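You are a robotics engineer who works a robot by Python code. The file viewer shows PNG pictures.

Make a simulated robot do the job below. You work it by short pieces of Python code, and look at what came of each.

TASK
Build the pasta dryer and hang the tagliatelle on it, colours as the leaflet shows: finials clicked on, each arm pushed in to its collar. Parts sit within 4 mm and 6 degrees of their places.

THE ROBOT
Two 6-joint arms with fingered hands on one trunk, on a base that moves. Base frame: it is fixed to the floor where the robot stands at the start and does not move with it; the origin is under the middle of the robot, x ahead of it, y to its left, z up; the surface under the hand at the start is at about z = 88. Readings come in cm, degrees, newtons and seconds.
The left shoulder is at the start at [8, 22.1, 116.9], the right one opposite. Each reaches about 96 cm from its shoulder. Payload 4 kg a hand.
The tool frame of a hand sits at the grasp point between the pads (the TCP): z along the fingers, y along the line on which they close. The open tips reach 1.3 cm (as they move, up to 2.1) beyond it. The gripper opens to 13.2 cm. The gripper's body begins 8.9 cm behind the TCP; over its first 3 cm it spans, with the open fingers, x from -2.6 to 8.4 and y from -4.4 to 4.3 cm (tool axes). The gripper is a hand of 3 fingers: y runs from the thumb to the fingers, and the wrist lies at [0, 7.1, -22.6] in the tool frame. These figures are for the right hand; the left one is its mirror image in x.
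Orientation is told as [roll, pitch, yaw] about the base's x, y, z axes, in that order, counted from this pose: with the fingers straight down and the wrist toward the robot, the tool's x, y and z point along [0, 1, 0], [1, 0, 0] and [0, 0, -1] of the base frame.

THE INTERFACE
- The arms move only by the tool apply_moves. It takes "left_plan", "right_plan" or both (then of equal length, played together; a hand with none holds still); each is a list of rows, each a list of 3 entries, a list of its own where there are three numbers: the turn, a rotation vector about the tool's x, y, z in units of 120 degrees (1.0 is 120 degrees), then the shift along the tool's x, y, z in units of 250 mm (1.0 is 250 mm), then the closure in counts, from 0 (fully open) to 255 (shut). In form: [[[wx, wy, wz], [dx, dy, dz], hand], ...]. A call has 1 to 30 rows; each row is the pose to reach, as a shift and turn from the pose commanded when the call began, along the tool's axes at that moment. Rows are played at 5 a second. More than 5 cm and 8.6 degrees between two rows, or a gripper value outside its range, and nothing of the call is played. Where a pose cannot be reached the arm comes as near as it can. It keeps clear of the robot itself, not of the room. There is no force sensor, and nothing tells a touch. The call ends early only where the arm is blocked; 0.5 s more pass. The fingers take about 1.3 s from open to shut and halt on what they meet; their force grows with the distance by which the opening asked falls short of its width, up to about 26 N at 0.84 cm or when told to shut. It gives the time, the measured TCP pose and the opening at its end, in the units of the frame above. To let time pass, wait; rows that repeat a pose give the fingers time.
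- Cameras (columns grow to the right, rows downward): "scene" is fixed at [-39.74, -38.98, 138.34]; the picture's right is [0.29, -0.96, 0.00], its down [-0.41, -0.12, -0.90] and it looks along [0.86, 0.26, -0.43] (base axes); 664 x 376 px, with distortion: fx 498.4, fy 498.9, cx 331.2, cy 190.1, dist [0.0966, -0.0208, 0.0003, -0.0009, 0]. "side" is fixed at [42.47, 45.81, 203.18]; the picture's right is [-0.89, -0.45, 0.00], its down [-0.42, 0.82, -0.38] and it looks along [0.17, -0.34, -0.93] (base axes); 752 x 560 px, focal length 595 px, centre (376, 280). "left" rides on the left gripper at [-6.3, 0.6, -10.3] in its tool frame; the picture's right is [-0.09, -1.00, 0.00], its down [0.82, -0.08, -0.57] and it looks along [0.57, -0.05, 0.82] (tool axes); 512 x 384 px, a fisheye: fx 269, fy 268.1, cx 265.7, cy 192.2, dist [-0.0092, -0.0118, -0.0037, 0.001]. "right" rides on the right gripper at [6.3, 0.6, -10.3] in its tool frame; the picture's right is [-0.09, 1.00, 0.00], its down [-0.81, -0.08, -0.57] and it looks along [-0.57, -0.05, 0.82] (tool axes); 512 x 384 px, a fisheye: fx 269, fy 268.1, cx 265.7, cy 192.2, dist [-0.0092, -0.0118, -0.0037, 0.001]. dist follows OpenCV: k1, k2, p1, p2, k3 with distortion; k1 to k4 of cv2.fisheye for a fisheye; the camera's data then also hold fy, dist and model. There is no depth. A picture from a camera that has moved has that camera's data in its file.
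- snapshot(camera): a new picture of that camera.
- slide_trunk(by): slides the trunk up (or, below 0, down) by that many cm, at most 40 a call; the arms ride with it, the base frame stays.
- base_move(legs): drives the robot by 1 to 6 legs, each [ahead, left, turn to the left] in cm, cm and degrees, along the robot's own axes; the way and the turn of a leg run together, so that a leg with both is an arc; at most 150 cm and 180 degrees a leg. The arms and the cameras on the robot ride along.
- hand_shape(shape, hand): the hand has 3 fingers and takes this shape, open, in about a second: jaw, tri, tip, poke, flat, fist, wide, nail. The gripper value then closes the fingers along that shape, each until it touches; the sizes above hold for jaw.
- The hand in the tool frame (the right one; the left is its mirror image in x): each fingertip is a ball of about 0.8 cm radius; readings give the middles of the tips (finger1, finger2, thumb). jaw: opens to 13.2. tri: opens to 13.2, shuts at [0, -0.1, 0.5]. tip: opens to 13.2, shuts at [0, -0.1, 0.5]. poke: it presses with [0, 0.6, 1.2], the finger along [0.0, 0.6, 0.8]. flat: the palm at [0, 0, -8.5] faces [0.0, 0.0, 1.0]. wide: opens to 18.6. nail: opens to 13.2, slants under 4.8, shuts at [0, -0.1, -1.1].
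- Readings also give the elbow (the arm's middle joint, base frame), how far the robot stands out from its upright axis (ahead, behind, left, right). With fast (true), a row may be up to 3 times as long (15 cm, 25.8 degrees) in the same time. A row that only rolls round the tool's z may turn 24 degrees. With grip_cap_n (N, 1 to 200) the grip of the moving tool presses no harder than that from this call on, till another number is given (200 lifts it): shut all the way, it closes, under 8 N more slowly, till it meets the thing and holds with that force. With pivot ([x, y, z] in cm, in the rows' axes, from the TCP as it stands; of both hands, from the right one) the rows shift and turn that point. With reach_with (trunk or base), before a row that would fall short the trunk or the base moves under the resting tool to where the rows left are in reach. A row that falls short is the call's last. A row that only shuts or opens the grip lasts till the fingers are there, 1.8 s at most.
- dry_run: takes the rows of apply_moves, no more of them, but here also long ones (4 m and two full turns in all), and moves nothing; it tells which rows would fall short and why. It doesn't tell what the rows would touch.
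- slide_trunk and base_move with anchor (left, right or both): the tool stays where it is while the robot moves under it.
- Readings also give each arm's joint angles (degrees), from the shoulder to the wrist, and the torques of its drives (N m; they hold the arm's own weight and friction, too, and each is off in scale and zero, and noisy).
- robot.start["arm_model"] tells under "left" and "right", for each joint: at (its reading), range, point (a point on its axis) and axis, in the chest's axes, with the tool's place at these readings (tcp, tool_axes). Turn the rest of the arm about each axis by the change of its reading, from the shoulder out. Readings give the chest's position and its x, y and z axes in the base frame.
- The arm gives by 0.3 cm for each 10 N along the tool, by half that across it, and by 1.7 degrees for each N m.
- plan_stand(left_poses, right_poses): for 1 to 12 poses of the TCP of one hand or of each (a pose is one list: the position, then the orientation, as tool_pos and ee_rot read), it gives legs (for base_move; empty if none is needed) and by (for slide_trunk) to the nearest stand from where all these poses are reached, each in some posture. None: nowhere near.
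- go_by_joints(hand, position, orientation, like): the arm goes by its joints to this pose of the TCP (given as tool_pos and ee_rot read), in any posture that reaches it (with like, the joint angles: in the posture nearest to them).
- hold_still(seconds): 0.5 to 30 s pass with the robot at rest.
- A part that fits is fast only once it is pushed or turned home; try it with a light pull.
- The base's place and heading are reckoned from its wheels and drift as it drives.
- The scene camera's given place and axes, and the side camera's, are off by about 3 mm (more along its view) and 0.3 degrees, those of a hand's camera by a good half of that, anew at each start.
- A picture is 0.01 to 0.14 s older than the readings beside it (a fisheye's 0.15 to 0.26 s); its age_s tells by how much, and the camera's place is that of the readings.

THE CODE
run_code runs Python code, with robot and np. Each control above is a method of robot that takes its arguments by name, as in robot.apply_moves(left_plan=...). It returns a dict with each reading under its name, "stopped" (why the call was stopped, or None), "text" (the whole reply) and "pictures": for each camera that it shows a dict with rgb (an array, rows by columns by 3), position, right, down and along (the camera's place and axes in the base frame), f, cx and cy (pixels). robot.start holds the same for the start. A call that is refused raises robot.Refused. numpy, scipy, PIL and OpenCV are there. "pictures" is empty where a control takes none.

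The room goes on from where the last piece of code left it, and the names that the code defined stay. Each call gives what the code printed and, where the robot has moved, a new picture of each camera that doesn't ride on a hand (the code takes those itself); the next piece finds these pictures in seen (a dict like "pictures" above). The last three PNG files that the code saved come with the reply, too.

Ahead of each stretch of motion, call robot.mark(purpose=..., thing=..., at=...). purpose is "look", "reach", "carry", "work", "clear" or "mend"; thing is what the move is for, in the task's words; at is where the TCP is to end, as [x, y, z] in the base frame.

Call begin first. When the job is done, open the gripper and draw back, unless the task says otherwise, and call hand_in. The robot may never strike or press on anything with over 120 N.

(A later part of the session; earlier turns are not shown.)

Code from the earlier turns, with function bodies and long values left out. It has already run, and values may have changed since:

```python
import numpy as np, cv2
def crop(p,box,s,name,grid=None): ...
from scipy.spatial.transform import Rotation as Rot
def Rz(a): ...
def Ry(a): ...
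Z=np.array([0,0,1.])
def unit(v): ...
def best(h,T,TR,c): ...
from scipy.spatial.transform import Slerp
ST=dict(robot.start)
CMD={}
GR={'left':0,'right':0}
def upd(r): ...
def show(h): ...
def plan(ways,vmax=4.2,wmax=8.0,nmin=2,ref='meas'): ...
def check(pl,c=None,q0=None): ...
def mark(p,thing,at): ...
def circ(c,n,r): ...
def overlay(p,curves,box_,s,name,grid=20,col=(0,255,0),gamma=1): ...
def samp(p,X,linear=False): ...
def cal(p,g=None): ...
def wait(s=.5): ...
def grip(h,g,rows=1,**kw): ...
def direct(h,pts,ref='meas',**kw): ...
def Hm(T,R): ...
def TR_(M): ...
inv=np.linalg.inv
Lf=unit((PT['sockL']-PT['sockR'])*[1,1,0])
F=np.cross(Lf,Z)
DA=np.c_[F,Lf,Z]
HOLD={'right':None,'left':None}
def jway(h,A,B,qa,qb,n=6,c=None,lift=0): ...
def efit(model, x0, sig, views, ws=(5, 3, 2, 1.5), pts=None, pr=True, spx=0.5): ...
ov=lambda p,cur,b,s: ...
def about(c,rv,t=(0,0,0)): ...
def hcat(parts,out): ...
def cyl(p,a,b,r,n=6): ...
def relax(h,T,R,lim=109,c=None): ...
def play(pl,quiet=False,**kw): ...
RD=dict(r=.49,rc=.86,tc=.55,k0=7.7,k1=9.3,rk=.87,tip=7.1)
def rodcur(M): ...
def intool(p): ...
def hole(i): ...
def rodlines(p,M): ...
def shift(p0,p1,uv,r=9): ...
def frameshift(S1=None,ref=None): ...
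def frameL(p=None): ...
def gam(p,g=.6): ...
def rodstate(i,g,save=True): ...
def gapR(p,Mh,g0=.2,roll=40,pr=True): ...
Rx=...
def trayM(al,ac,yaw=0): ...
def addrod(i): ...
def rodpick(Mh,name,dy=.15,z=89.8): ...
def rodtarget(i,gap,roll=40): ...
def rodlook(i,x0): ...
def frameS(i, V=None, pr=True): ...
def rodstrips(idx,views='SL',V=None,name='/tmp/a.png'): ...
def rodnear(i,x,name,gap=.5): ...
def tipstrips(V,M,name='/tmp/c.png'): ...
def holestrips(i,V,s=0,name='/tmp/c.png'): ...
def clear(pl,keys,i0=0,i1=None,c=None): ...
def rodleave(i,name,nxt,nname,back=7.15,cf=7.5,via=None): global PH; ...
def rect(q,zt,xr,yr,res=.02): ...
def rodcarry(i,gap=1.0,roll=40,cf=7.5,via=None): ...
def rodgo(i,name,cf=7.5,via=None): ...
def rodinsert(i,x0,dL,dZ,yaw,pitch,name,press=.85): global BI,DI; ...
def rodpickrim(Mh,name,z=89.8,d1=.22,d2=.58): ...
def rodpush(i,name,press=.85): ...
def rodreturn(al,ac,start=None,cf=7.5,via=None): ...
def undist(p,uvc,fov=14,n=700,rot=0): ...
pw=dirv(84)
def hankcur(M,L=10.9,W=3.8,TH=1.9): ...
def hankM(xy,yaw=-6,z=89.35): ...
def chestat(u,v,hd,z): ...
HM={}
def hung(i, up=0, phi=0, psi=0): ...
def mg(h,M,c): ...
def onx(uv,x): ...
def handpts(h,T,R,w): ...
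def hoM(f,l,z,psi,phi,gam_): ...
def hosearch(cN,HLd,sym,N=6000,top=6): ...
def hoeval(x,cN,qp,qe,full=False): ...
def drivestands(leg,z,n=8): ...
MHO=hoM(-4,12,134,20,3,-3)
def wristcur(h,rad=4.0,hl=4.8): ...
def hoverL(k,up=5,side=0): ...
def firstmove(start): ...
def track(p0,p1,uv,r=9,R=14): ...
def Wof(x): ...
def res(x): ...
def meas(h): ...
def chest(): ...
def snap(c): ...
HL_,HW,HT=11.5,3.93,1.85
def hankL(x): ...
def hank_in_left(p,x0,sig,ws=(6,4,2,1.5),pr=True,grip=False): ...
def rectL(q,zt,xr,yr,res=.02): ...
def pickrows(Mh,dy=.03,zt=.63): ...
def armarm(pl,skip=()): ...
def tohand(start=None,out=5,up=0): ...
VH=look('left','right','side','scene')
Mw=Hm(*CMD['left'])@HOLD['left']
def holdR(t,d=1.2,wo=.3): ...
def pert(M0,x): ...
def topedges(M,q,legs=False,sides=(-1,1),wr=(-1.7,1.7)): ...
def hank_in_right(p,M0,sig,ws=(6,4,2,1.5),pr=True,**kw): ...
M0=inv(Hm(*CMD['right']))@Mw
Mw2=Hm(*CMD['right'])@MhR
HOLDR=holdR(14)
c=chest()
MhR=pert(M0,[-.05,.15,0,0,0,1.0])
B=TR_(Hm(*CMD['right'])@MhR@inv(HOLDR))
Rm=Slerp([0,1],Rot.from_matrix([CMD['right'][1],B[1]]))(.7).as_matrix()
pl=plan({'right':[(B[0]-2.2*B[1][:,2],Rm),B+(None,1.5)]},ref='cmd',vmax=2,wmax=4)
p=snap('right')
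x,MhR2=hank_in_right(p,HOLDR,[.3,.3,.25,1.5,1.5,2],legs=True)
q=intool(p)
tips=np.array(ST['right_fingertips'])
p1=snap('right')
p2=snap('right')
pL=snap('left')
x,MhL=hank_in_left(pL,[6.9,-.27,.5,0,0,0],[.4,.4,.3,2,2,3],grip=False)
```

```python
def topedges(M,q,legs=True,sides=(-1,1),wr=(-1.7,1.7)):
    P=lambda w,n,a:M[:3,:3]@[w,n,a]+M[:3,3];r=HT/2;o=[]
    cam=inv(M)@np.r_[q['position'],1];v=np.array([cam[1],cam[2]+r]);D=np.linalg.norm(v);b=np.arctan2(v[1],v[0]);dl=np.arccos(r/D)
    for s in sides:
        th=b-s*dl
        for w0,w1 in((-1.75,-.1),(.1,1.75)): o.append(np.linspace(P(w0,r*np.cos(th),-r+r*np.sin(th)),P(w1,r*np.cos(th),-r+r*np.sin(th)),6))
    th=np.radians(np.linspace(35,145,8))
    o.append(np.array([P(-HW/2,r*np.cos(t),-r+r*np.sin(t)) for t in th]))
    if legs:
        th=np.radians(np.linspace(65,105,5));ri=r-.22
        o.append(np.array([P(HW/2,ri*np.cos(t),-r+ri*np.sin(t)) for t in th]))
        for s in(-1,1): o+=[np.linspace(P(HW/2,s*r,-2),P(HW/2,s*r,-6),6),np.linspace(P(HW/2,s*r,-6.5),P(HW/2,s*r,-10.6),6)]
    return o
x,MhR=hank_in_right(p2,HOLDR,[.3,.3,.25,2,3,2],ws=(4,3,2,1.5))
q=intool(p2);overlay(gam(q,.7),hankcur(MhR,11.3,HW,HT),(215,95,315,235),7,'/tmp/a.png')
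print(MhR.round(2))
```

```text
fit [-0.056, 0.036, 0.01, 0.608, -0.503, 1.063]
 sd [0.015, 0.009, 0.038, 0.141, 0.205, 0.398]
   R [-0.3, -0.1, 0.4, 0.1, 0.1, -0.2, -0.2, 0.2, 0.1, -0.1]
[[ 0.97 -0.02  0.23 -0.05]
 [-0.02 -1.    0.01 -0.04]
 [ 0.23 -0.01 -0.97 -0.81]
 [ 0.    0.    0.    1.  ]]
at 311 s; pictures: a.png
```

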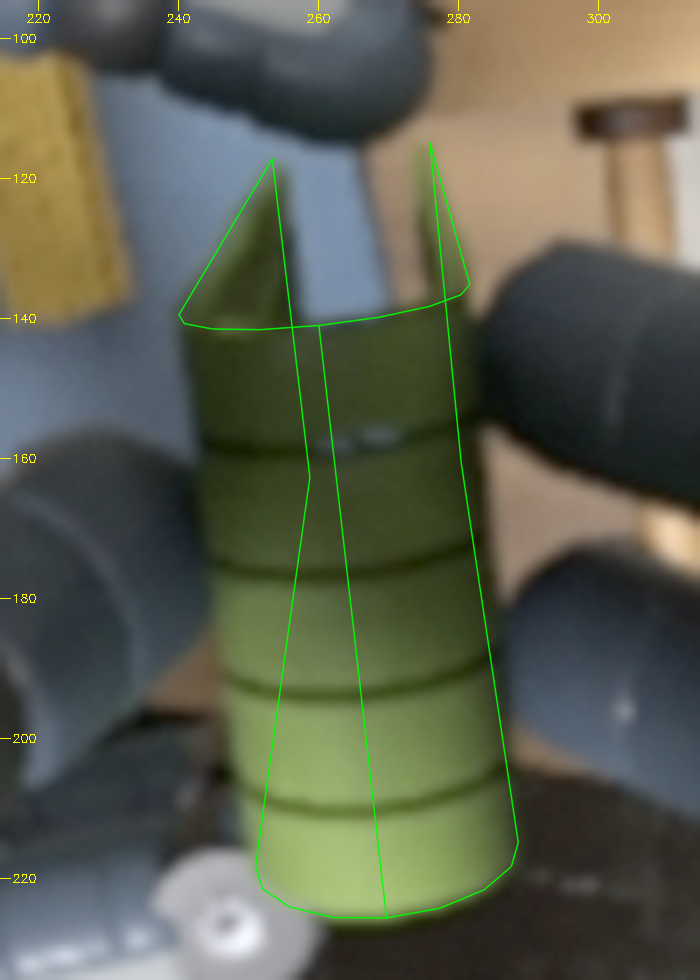

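```python
HOLD['right']=MhR
def hung(i,up=0,phi=0,psi=0,off=(0,0,0)):
    c=hole(i)-4.22*F-.2*Z+DA@np.array(off,float);R=DA@Rx(psi)@Ry(-phi)
    return Hm(c+R@[0,0,.49+.23+up],R)
c=chest()
for phi,psi in[(2.3,0),(8,0),(8,6),(14,6),(14,12),(20,12)]:
    print(phi,psi,[round(mg('right',hung(i,12.2,phi,psi)@inv(HOLD['right']),c)[0]) for i in range(7)])
HOLDN=hankL([6.85,.15,.6,0,0,0])
def hoverL(k,up=3.2,side=0): return TR_(Hm(up*Z+side*pw,np.eye(3))@HM[k]@inv(HOLDN))
def backL(k,out=5,up=3):
    c=chest();T,R=CMD['left'];B1=(T-5*R[:,2],R);H=hoverL(k);A=(H[0]+3.5*Z+.5*pw,H[1]);A=(A[0],relax('left',*A,106))
    way=[B1+(None,1.3)]
    for j,(T_,R_) in enumerate(jway('left',B1,A,best('left',*B1,c),best('left',*A,c),6)):
        t=(j+1)/6;T2=T_+np.sin(np.pi*t)*(out*Lf+up*Z);way.append((T2,relax('left',T2,R_,106),160+10*t))
    return way+[H+(170,1.6)]
def toentry(i,phi,psi,off=(0,0,0),up=12.2,delay=4):
    A=CMD['right'];B=TR_(hung(i,up,phi,psi,off)@inv(HOLD['right']));B1=TR_(hung(i,up+2,phi,psi,off)@inv(HOLD['right']))
    mid=((A[0]+B1[0])/2+.8*Z,Slerp([0,1],Rot.from_matrix([A[1],B[1]]))(.6).as_matrix())
    return [A+(None,delay*1000),mid,B1,B+(None,2)]
pl=plan({'left':backL('Y1'),'right':toentry(0,2.3,0)},ref='cmd',vmax=4.2,wmax=7.5);check(pl);print(armarm(pl))
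```

```text
2.3 0 [10, 6, 3, 0, -2, -4, -6]
8 0 [11, 8, 5, 2, 0, -3, -4]
8 6 [14, 10, 8, 5, 2, 0, -2]
14 6 [16, 13, 10, 7, 5, 3, 1]
14 12 [19, 16, 14, 11, 9, 6, 4]
20 12 [23, 20, 17, 15, 12, 10, 8]
left N 23 margin 13 maxdq 7 min|q6| 91 qend [  46.    6.    0.   97.  -39.  -94. -106.] {'table': (3.8, 23, 0), 'postL': (5.5, 6, 0), 'finL': (4.9, 6, 0), 'pasta': (1.6, 23, 0)}
right N 23 margin 8 maxdq 3 min|q6| 95 qend [ -54.   50.    0.   90.   30. -105.  127.] {'postL': (3.2, 22, 60), 'beam': (2.2, 23, 60), 'finL': (2.7, 14, 60), 'rod0': (0.2, 23, 56), 'rod1': (2.9, 23, 56)}
 arm-arm 0.3 0
[0.3, 0.4, 1.5, 3.6, 4.3, 4.9, 5.2, 6.4, 8.2, 10.2, 11.9, 13.9, 15.4, 17.1, 16.9, 16.4, 15.7, 14.8, 13.8, 12.9, 12.4, 11.9, 11.9, 11.8]
at 311 s; pictures: none, as the robot has not moved
```

```python
pl=plan({'left':backL('Y1'),'right':toentry(0,4,0)},ref='cmd',vmax=4.2,wmax=7.5)
mark('carry','first green hank',pl['right'][-1][0]);play(pl);wait()
def rodM_(i): return Hm(hole(i)+DA@[0,0,-.05],DA@Ry(-2.2))
def entrylook(i,name='/tmp/a.png'):
    p=snap('right');q=intool(p)
    x,Mh=hank_in_right(p,HOLD['right'],[.15,.15,.15,1.5,1.5,1.5],ws=(3,2,1.5))
    Ti=inv(Hm(*CMD['right']))
    return p,q,Mh,Ti
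p,q,Mh,Ti=entrylook(0)
cur=hankcur(Mh,11.3,HW,HT)+sum([rodcur(Ti@rodM_(j)) for j in(0,1,2)],[])
hcat([ov(gam(q,.7),cur,(200,50,370,240),4.1),(crop,gam(q,.7),(225,70,305,160),8.5)],'/tmp/a.png')
S=cal(snap('side'));overlay(S,hankcur(Hm(*CMD['right'])@Mh,11.3,HW,HT),(290,200,390,300),8,'/tmp/b.png')
```

```text
left N 23 at [72.5  40.82 93.17] err [-0.03 -0.07  0.05] ang [ 0.22  0.18 -0.02] w 4.36 t 316.1
right N 23 at [ 62.63  15.88 128.81] err [-0.11  0.13  0.02] ang [ 0.12 -0.12 -0.13] w 1.69 t 316.1
fit [0.002, -0.009, -0.036, 0.442, 0.193, 0.205]
 sd [0.017, 0.007, 0.036, 0.131, 0.212, 0.304]
   R [-0.0, 0.2, -0.0, -0.1, -0.0, -0.3, -0.3, 0.1, 0.3, -0.0]
at 317 s; pictures: scene, side, a.png, b.png
```

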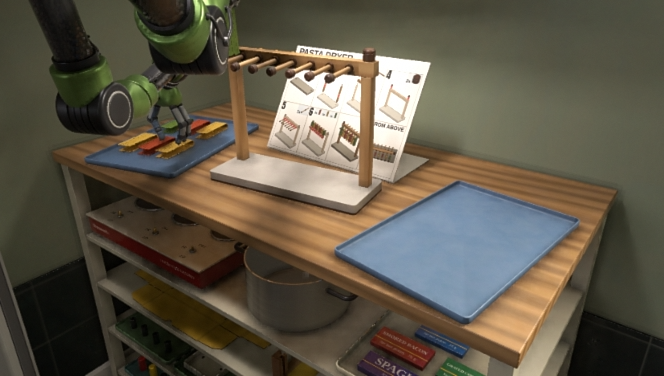

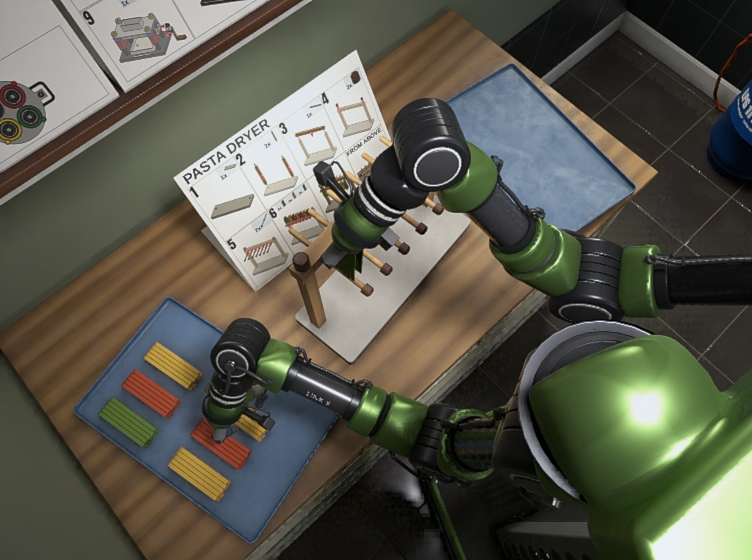

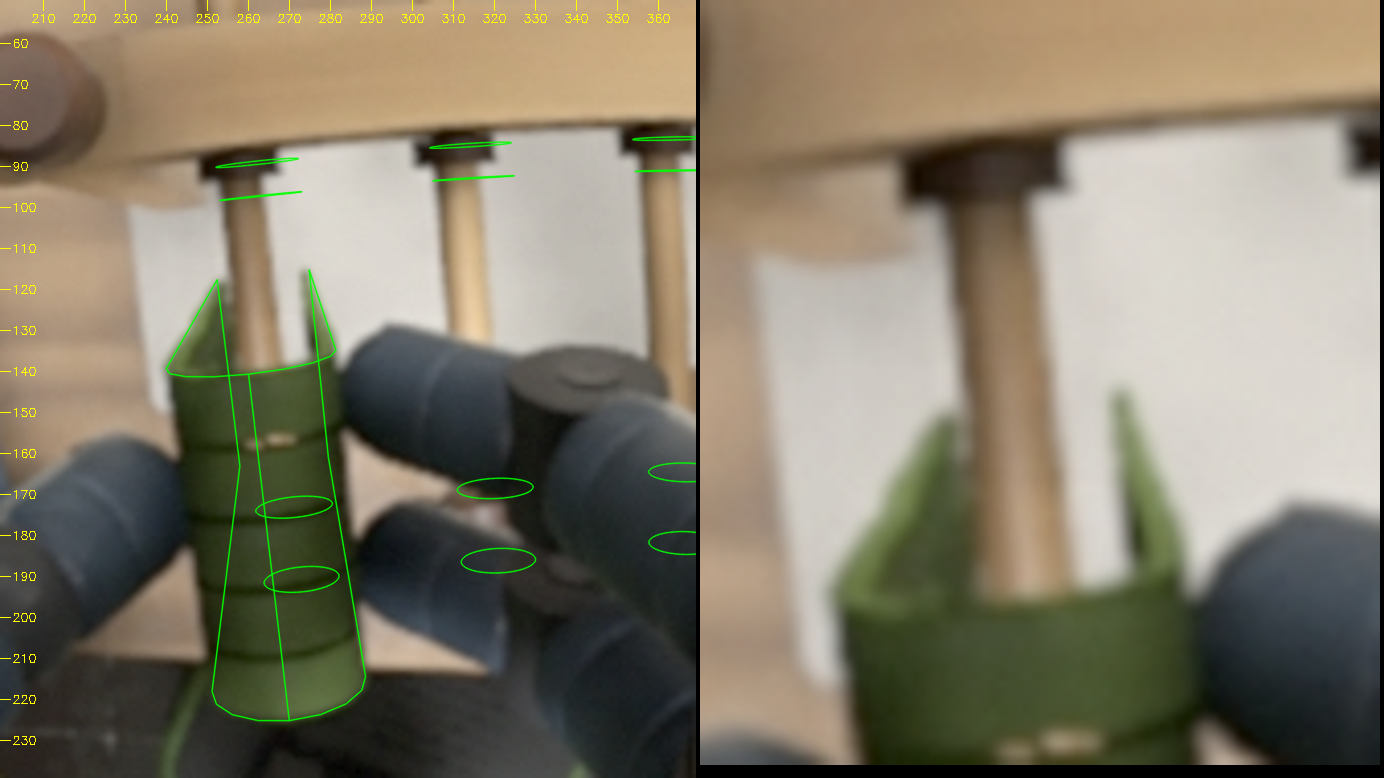

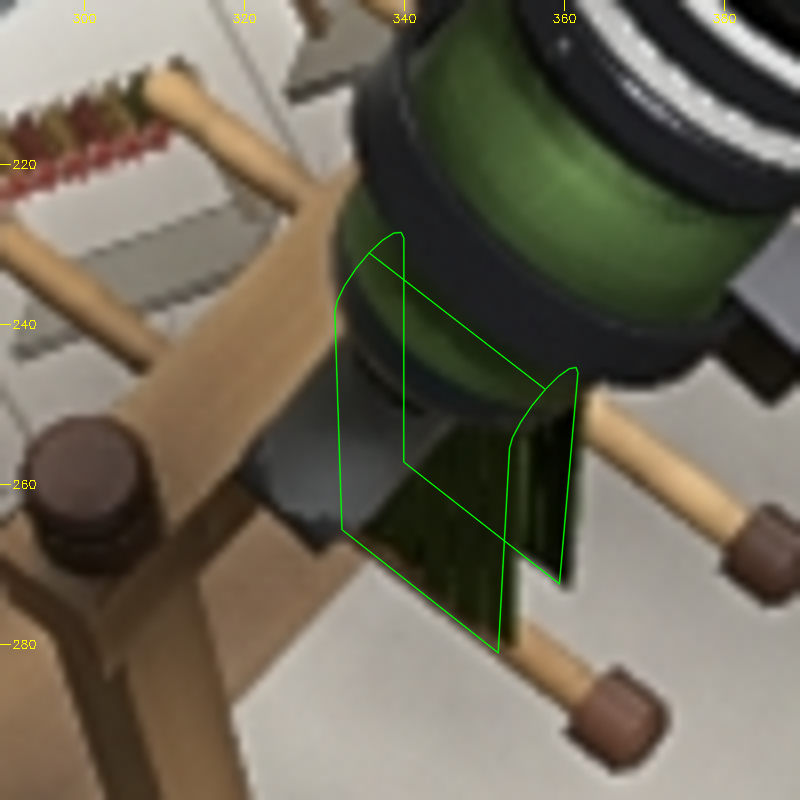

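```python
def rodoff(q,Ti,i,x0=(0,0,0,0),hungs=(),ws=(7,5,3,2,1.5),own=(-.95,-3.6),pr=True):
    def D(x): return Ti@about(hole(i)-4*F,[0,0,x[3]],DA@np.array(x[:3]))
    def model(x,k):
        o=[];Dx=D(x)
        for j in(i,i+1,i-1):
            if not 0<=j<=6: continue
            M=Dx@rodM_(j);a=lambda t:M[:3,3]+t*M[:3,0];r=RD['r']
            if j==i:
                if own: o+=cyl(q,a(own[0]),a((own[0]+own[1])/2),r,6)+cyl(q,a((own[0]+own[1])/2),a(own[1]),r,6)
            else: o+=cyl(q,a(-.95),a(-1.9),r,3)
            v=q['position']-a(0);v=unit(v-M[:3,0]*(v@M[:3,0]));n=np.cross(M[:3,0],v);th=np.radians(np.linspace(-25,25,5))
            o.append(a(-RD['tc'])+RD['rc']*(np.outer(np.cos(th),v)+np.outer(np.sin(th),n)))
        return o
    x=efit(model,x0,[.5,.5,.12,.7],{'R':q},ws=ws,pr=pr);return x,D(x)
xo,Dx=rodoff(q,Ti,0,[.35,.35,0,0])
def relrod(Mh,Dx,i):
    Mr=inv(Mh)@Dx@rodM_(i)   # rod in the hank frame
    o=[]
    for w_ in(HW/2,-HW/2):
        t=(w_-Mr[0,3])/Mr[0,0];o.append((round(t,2),(Mr[:3,3]+t*Mr[:3,0])[1:].round(2).tolist()))
    print('rod at the far / near edge: along, (n,a)',o);return o
relrod(Mh,Dx,0)
overlay(gam(q,.7),hankcur(Mh,11.3,HW,HT)+sum([rodcur(Dx@rodM_(j)) for j in(0,1,2)],[]),(230,70,340,160),10,'/tmp/a.png')
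PLh=snap('left');x,MhL=hank_in_left(PLh,[7,-.15,3.8,0,0,0],[.4,.4,.15,1.5,.2,.2],grip=True)
overlay(gam(intool(PLh),.8),hankcur(MhL,HL_,HW,HT),(130,10,420,300),3,'/tmp/b.png')
```

```text
fit [0.345, 0.394, 0.059, -0.8]
 sd [0.024, 0.016, 0.093, 0.358]
   R [-0.3, 0.0, -0.0, 0.2, 0.2, 0.3, 0.2, -0.1]
rod at the far / near edge: along, (n,a) [(np.float64(-2.65), [0.28, -12.91]), (np.float64(-6.58), [0.35, -12.8])]
fit [7.2, -0.71, 3.862, -5.059, 0.019, 0.029]
 sd [0.117, 0.032, 0.11, 0.25, 0.201, 0.203]
   L [-0.2, None, -0.1, 0.0, -0.0]
at 317 s; pictures: a.png, b.png
```

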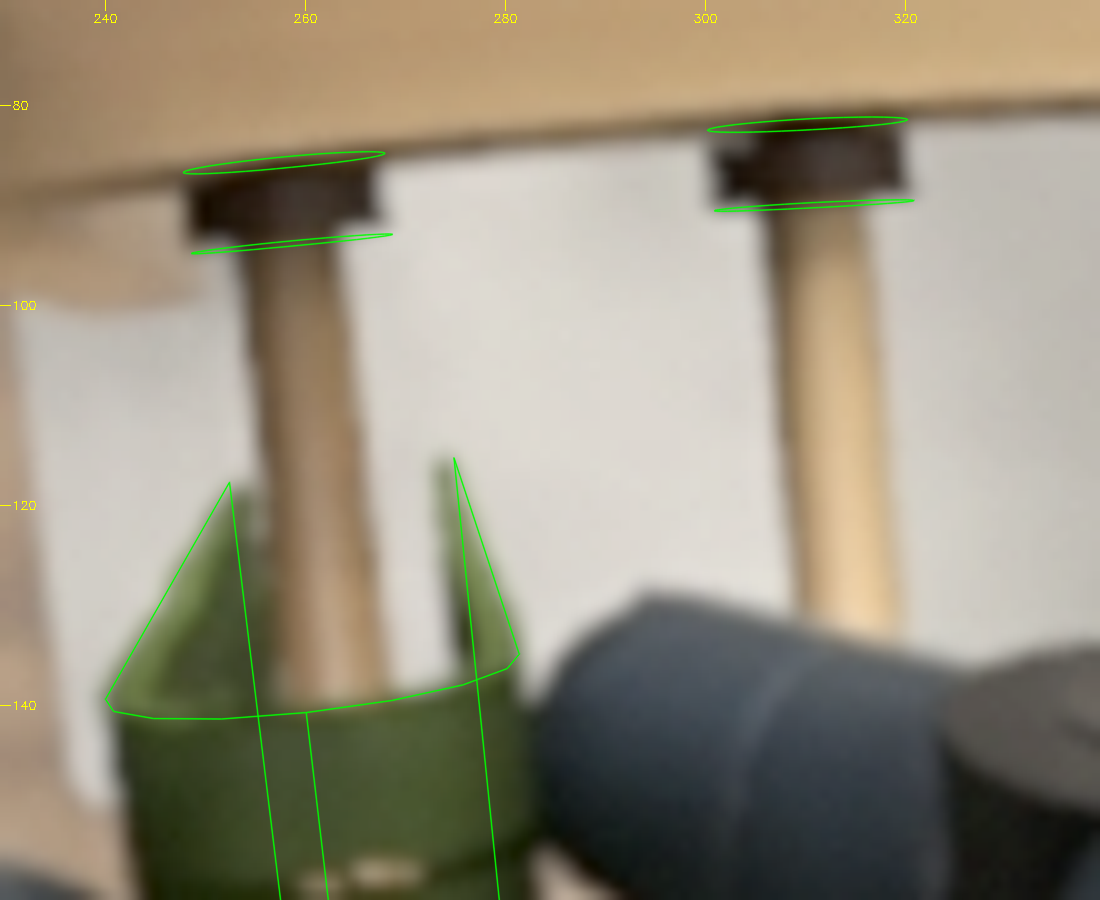

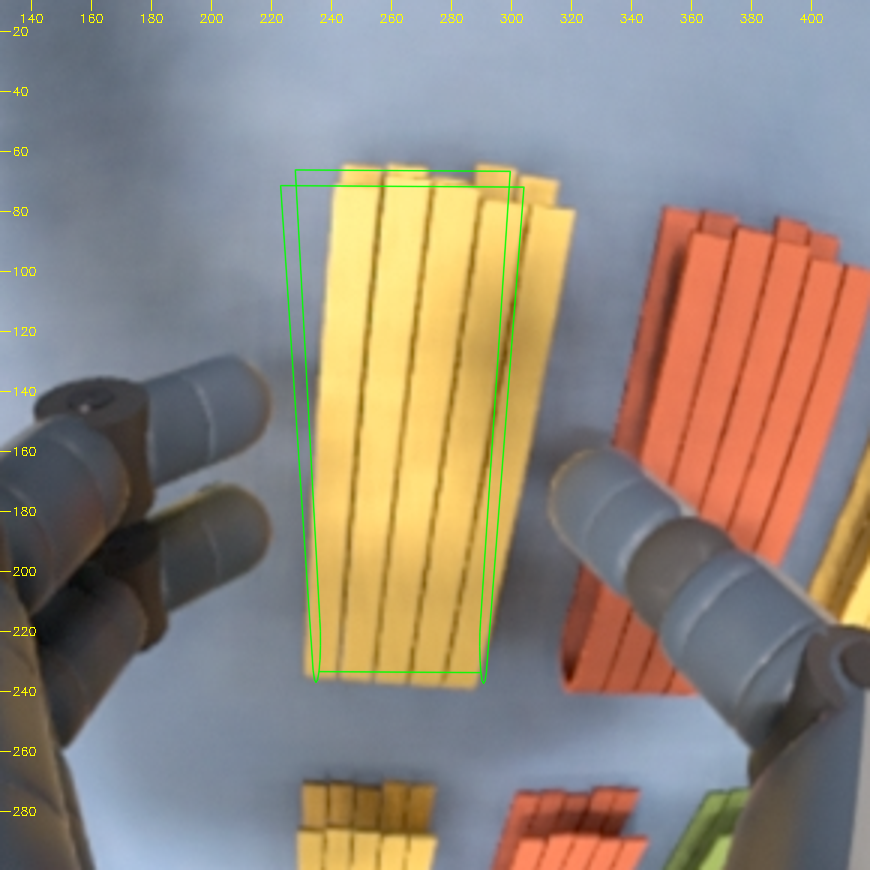

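```python
HOLD['right']=Mh;OFF=np.array([.36,.34,.05])
def hpose(i,up,phi0,psi0,off,phi1=2.3,psi1=0):
    t=min(1,up/12.2);return TR_(hung(i,up,phi1+(phi0-phi1)*t,psi1+(psi0-psi1)*t,off)@inv(HOLD['right']))
mark('carry','first green hank',hpose(0,0,4,0,OFF)[0])
direct('right',[hpose(0,u,4,0,OFF) for u in(12.05,11.8,11.3,10.6,9.8)],ref='cmd')
p,q,Mh,Ti=entrylook(0);xo,Dx=rodoff(q,Ti,0,list(OFF)+[-.5]);relrod(Mh,Dx,0)
hcat([ov(gam(q,.7),hankcur(Mh,11.3,HW,HT)+sum([rodcur(Dx@rodM_(j)) for j in(0,1,2)],[]),(225,60,325,160),7),(crop,cal(snap('scene')),(205,10,295,100),7.5)],'/tmp/a.png')
def hankL_init(p,z,x=7.0):
    q=intool(p);best_=None
    for y in np.arange(-1.2,1.0,.05):
        M=hankL([x,y,z,0,0,0]);P=lambda w,a:(M[:3,:3]@[w,HT/2,a]+M[:3,3]);s=0
        for sg in(-1,1):
            for d,k in((.15,1),(-.15,-1)):
                c=samp(q,np.array([P(sg*(HW/2+d),a) for a in(-1.5,-2.5,-3.5,-9.5,-10,-10.5)])).astype(float);s+=k*((c[:,2]-c[:,:2].mean(1))/(c.sum(1)+20)).sum()
        if best_ is None or s>best_[0]: best_=(s,y)
    return best_[1]
y0=hankL_init(PLh,3.8);x,MhL=hank_in_left(PLh,[7,y0,3.8,0,0,0],[.4,.4,.15,1.5,.2,.2],ws=(3,2,1.5),grip=True)
overlay(gam(intool(PLh),.8),hankcur(MhL,HL_,HW,HT),(130,10,420,300),2.5,'/tmp/b.png')
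```

```text
right N 5 at [ 63.34  16.04 126.52] err [-0.05  0.08  0.03] ang [-0.2  -0.29  0.11] w 1.69 t 318.2
fit [0.001, -0.001, 0.011, 0.064, 0.025, -0.079]
 sd [0.024, 0.007, 0.042, 0.132, 0.26, 0.288]
   R [0.0, 0.0, 0.0, -0.0, 0.1, -0.8, -0.3, 0.1, 0.3, -0.1]
fit [0.293, 0.457, -0.047, -1.229]
 sd [0.021, 0.015, 0.093, 0.332]
   R [-0.4, 0.0, -0.1, 0.7, 0.2, 0.1, 0.1, -0.2]
rod at the far / near edge: along, (n,a) [(np.float64(-2.19), [0.07, -10.69]), (np.float64(-6.12), [0.15, -10.59])]
fit [7.174, -0.46, 3.833, 0.609, 0.043, -0.004]
 sd [0.051, 0.015, 0.048, 0.105, 0.195, 0.198]
   L [0.0, -0.1, 0.0, 0.0, -0.0]
at 318 s; pictures: scene, side, a.png, b.png
```

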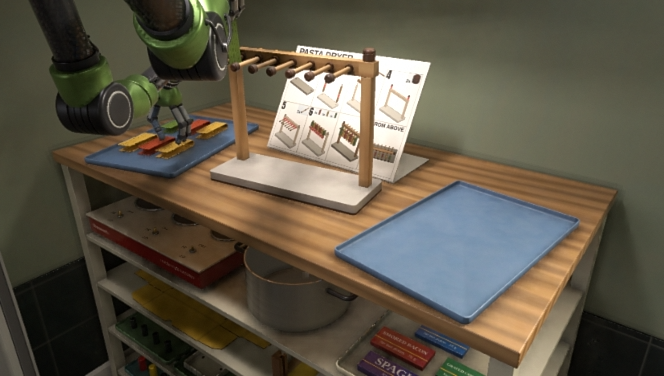

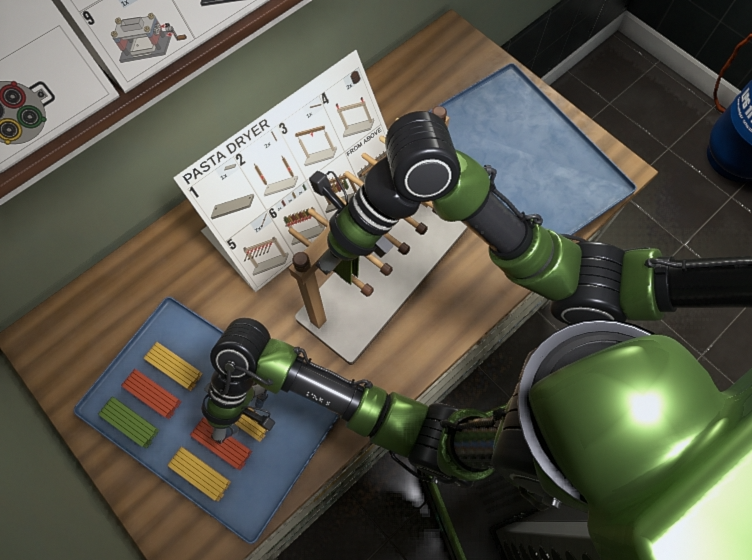

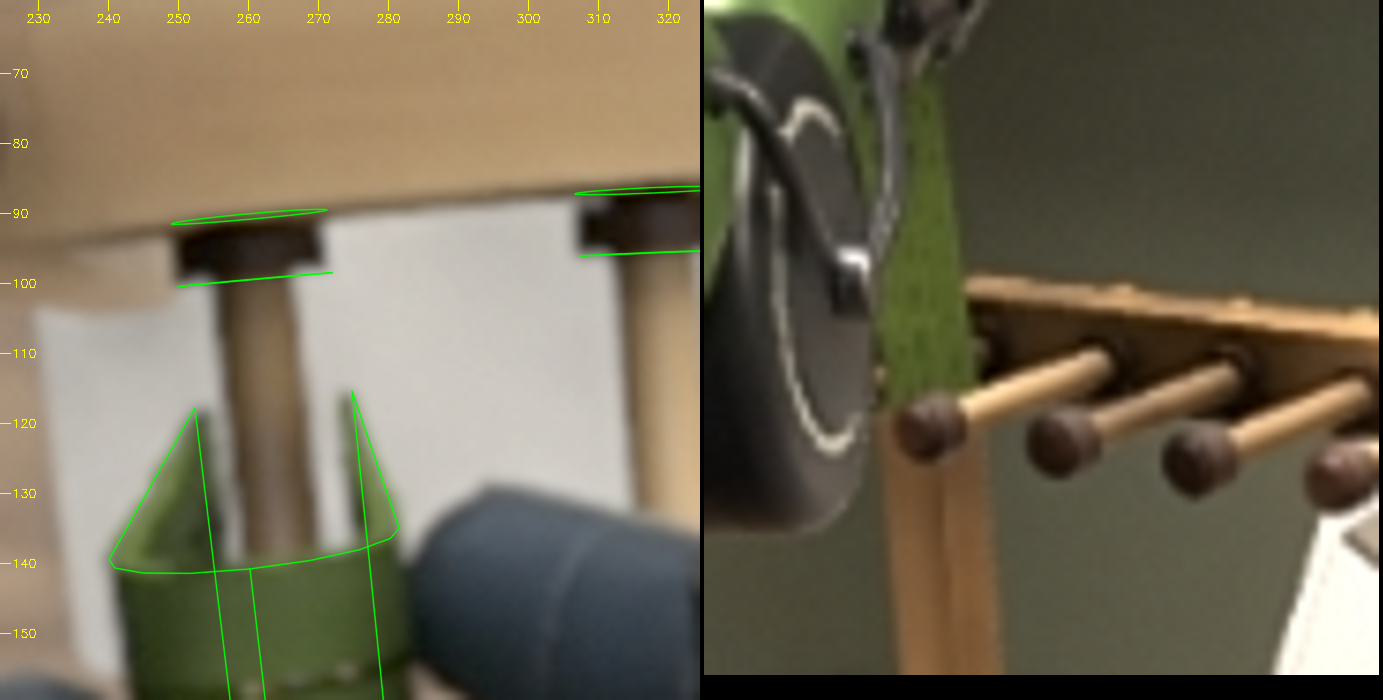

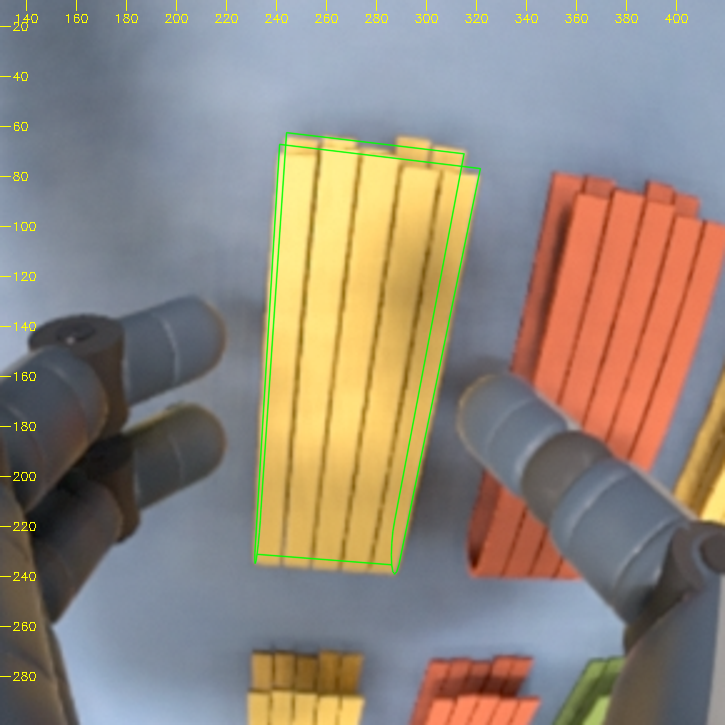

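```python
def both(rows,**kw):
    pl={}
    for h,pts in rows.items():
        ps=[CMD[h]+(GR[h],)]
        for x in pts:
            x=tuple(x)+(None,)*(3-len(x));ps.append((np.array(x[0],float),ps[-1][1] if x[1] is None else x[1],ps[-1][2] if x[2] is None else x[2]))
        pl[h]=ps
    N=max(len(v) for v in pl.values())
    for h in pl: pl[h]+=[pl[h][-1]]*(N-len(pl[h]))
    return play(pl,**kw)
def downL(MhL,dy=-.22):
    Tg,R=pickrows(MhL,dy=dy,zt=.6);d=CMD['left'][0][2]-Tg[2]
    return [(Tg+z_*Z,R) for z_ in(d-.5,d*.62,d*.42,d*.25,.3,0)]
OFF=np.array([.3,.42,0])
mark('carry','first green hank',hpose(0,0,4,0,OFF)[0])
both({'right':[hpose(0,u,4,0,OFF) for u in(8.7,7.2,5.5,3.8,2.4,1.4,.9)],'left':downL(MhL)})
p,q,Mh,Ti=entrylook(0);xo,Dx=rodoff(q,Ti,0,list(OFF)+[-1],own=(-.95,-1.9));relrod(Mh,Dx,0)
overlay(gam(q,.7),hankcur(Mh,11.3,HW,HT)+sum([rodcur(Dx@rodM_(j)) for j in(0,1,2)],[]),(190,60,400,290),4.5,'/tmp/a.png')
pL=snap('left');x,M_=hank_in_left(pL,[7,-.22,.6,0,0,0],[.4,.4,.15,1.5,.2,.2],ws=(4,2,1.5),grip=True);overlay(gam(intool(pL),.8),hankcur(M_,HL_,HW,HT),(130,10,420,300),2.5,'/tmp/b.png')
```

```text
right N 7 at [ 63.73  15.86 117.65] err [-0.19 -0.07  0.1 ] ang [-0.13 -0.14  0.09] w 1.69 t 319.9
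left N 7 at [72.78 41.16 89.88] err [ 0.06 -0.02 -0.01] ang [ 0.22  0.18 -0.02] w 4.36 t 319.9
fit [0.011, -0.006, -0.006, 0.218, -0.204, -0.228]
 sd [0.014, 0.007, 0.036, 0.151, 0.265, 0.289]
   R [-0.1, -0.3, 0.1, 0.3, 0.2, -0.0, 0.0, 0.0, -0.2, 0.6]
fit [0.145, 0.413, -0.364, 1.662]
 sd [0.015, 0.014, 0.039, 0.254]
   R [-0.1, 0.3, -0.3, -0.1, -0.2, -0.1, 0.0, 0.1]
rod at the far / near edge: along, (n,a) [(np.float64(-2.07), [0.06, -2.0]), (np.float64(-6.0), [-0.07, -1.97])]
fit [7.06, -0.058, 0.672, 0.579, 0.069, 0.002]
 sd [0.05, 0.013, 0.036, 0.086, 0.192, 0.196]
   L [0.0, -0.1, -0.1, 0.1, -0.1]
at 320 s; pictures: scene, side, a.png, b.png
```

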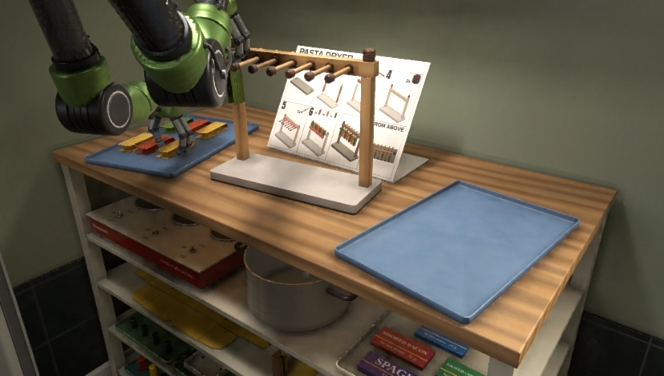

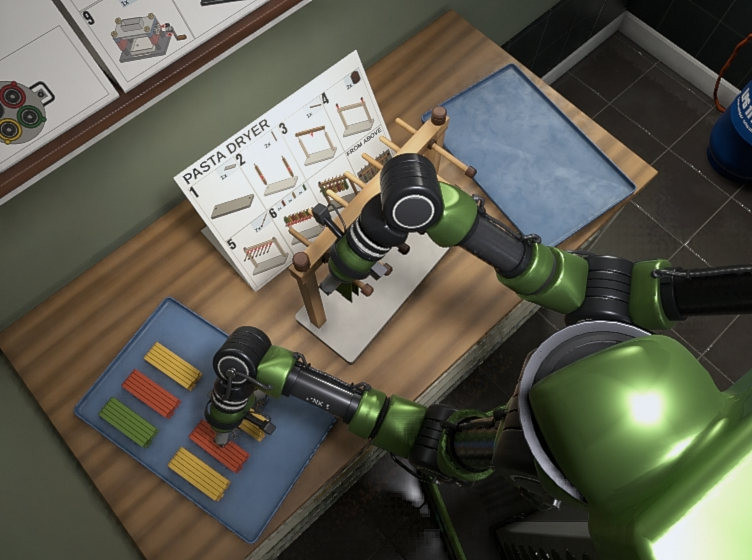

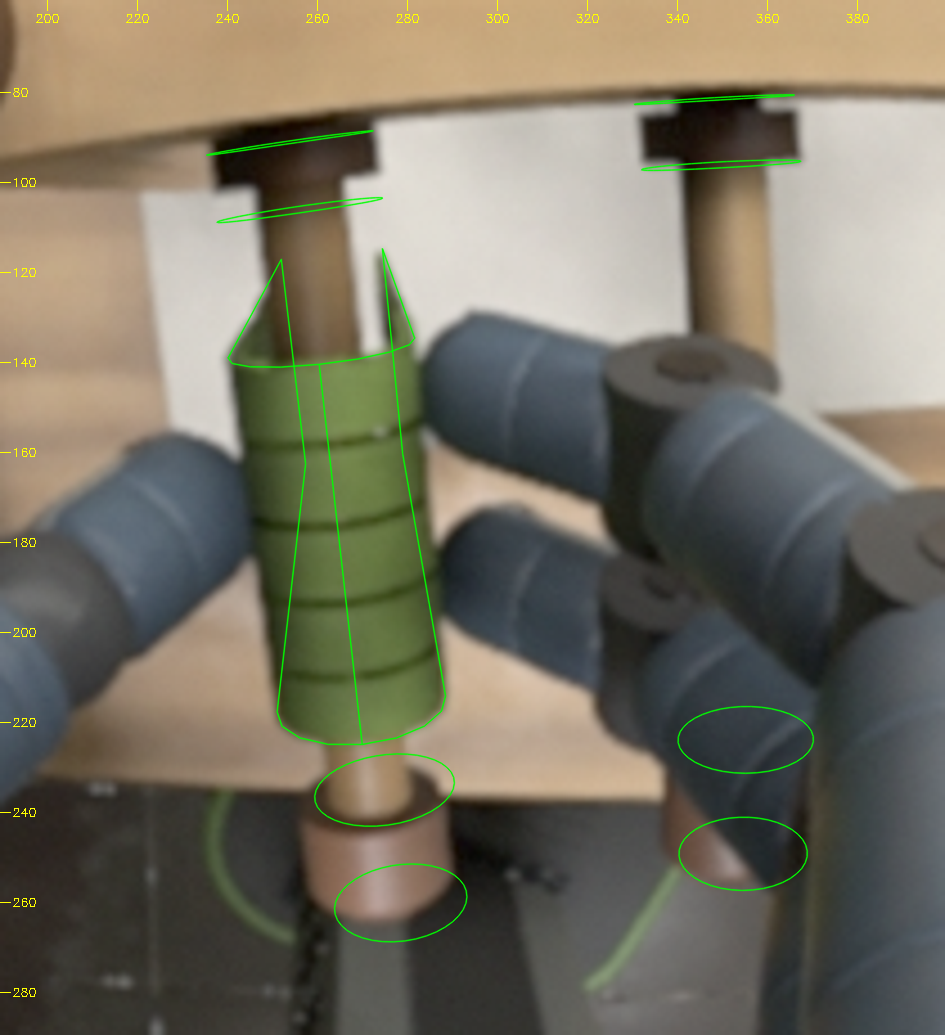

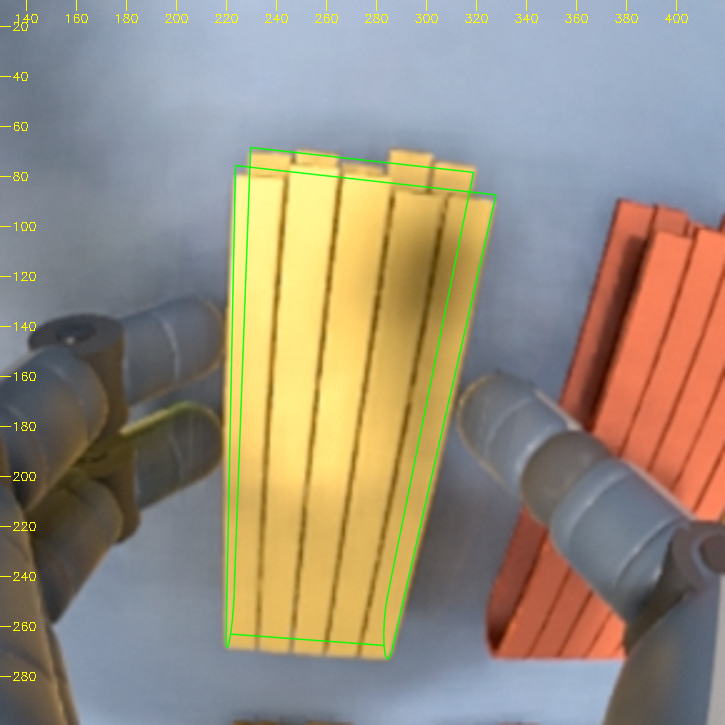

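```python
def rodown(q,M0,ws=(6,4,2,1.5),pr=True):
    def MM(x): return M0@Hm(np.array([-4.2,0,0])+x[:3],Rz(x[3])@Ry(x[4]))@Hm(np.array([4.2,0,0]),np.eye(3))
    def model(x,k):
        M=MM(x);a=lambda t:M[:3,3]+t*M[:3,0];r=RD['r']
        def arc(t,rr,t0,t1,n=5):
            v=q['position']-a(t);v=unit(v-M[:3,0]*(v@M[:3,0]));nn=np.cross(M[:3,0],v);th=np.radians(np.linspace(t0,t1,n))
            return a(t)+rr*(np.outer(np.cos(th),v)+np.outer(np.sin(th),nn))
        return cyl(q,a(-.95),a(-1.7),r,5)+cyl(q,a(-.2),a(-.6),RD['rc'],4)+[arc(-RD['tc'],RD['rc'],-25,25),arc(-RD['tc'],RD['rc'],42,60,3),arc(-RD['tc'],RD['rc'],-60,-42,3)]+cyl(q,a(-RD['k0']-.25),a(-RD['k1']+.4),RD['rk'],5)+[arc(-RD['k0'],RD['rk'],-25,25),arc(-RD['k1']+.1,RD['rk']-.05,-35,35)]
    x=efit(model,np.zeros(5),[.4,.3,.3,1.5,.7],{'R':q},ws=ws,pr=pr);return x,MM(x)
def relrod2(Mh,Mr):
    Mr=inv(Mh)@Mr;t=-Mr[0,3]/Mr[0,0];c=Mr[:3,3]+t*Mr[:3,0]
    print('hank centre is %.2f from the collar face; rod n %.2f a %.2f; yaw %.1f pitch %.1f'%(-t,c[1],c[2],np.degrees(Mr[1,0]),np.degrees(Mr[2,0])));return -t,c[1],c[2]
x,Mr=rodown(q,Ti@Hm(DA@np.array([.35,.42,-.1]),np.eye(3))@rodM_(0));relrod2(Mh,Mr)
overlay(gam(q,.7),hankcur(Mh,11.3,HW,HT)+rodcur(Mr),(200,70,330,280),5,'/tmp/a.png')
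```

```text
fit [0.068, 0.076, -0.275, -0.052, 0.804]
 sd [0.012, 0.007, 0.063, 0.108, 0.713]
   R [-0.1, 0.2, -0.2, 0.1, -0.2, -0.0, 0.2, 0.9, -0.3, -1.2, 0.1]
hank centre is 4.32 from the collar face; rod n 0.07 a -2.00; yaw 0.2 pitch -1.2
at 320 s; pictures: a.png
```

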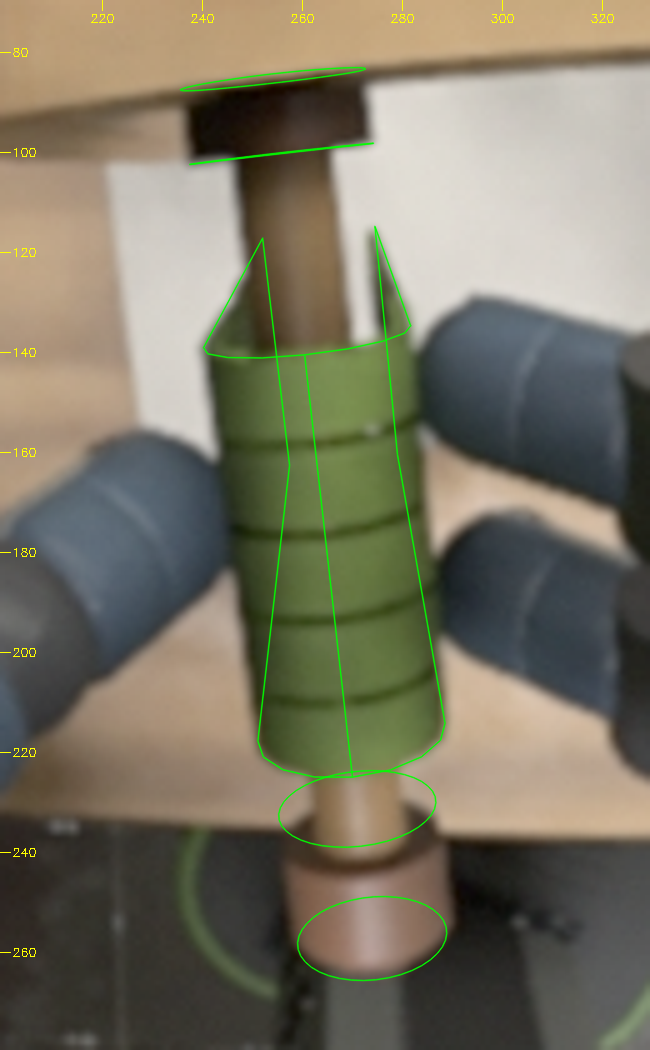

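```python
OFF=OFF+[.1,.04,0]
mark('carry','first green hank',hpose(0,.1,4,0,OFF)[0])
direct('right',[hpose(0,u,4,0,OFF) for u in(.45,.1,.1)],ref='cmd')
pA=snap('right')
mark('clear','first green hank',CMD['right'][0])
def grips(g,**kw):
    r=upd(robot.apply_moves(**{h+'_plan':[[[0,0,0],[0,0,0],int(v)]] for h,v in g.items()},**kw));GR.update(g);print({h:ST[h+'_width'] for h in g},ST['clock']);return r
grips({'right':208,'left':255},grip_cap_n=6);HOLD['right']=None
wait()
pB=snap('right')
hcat([(crop,gam(pA,.7),(200,70,330,280),4.5),(crop,gam(pB,.7),(200,70,330,280),4.5)],'/tmp/a.png')
pL=snap('left');x,M_=hank_in_left(pL,[7,-.25,.6,0,0,0],[.4,.4,.15,1.5,.2,.2],ws=(4,2,1.5),grip=True);overlay(gam(intool(pL),.8),hankcur(M_,HL_,HW,HT),(130,10,420,300),2.5,'/tmp/b.png')
frameshift()
```

```text
right N 3 at [ 63.85  15.88 116.84] err [-0.21 -0.06  0.09] ang [-0.16 -0.25  0.09] w 1.7 t 320.6
{'right': 2.33, 'left': 2.9} 322.2
fit [6.982, -0.102, 0.571, 0.369, 0.088, 0.062]
 sd [0.053, 0.013, 0.036, 0.086, 0.198, 0.211]
   L [0.1, -0.1, -0.1, 0.1, 0.0]
 finial L [ 0.   -0.01] 0.98 finial R [0. 0.] 0.99
at 323 s; pictures: scene, side, a.png, b.png
```

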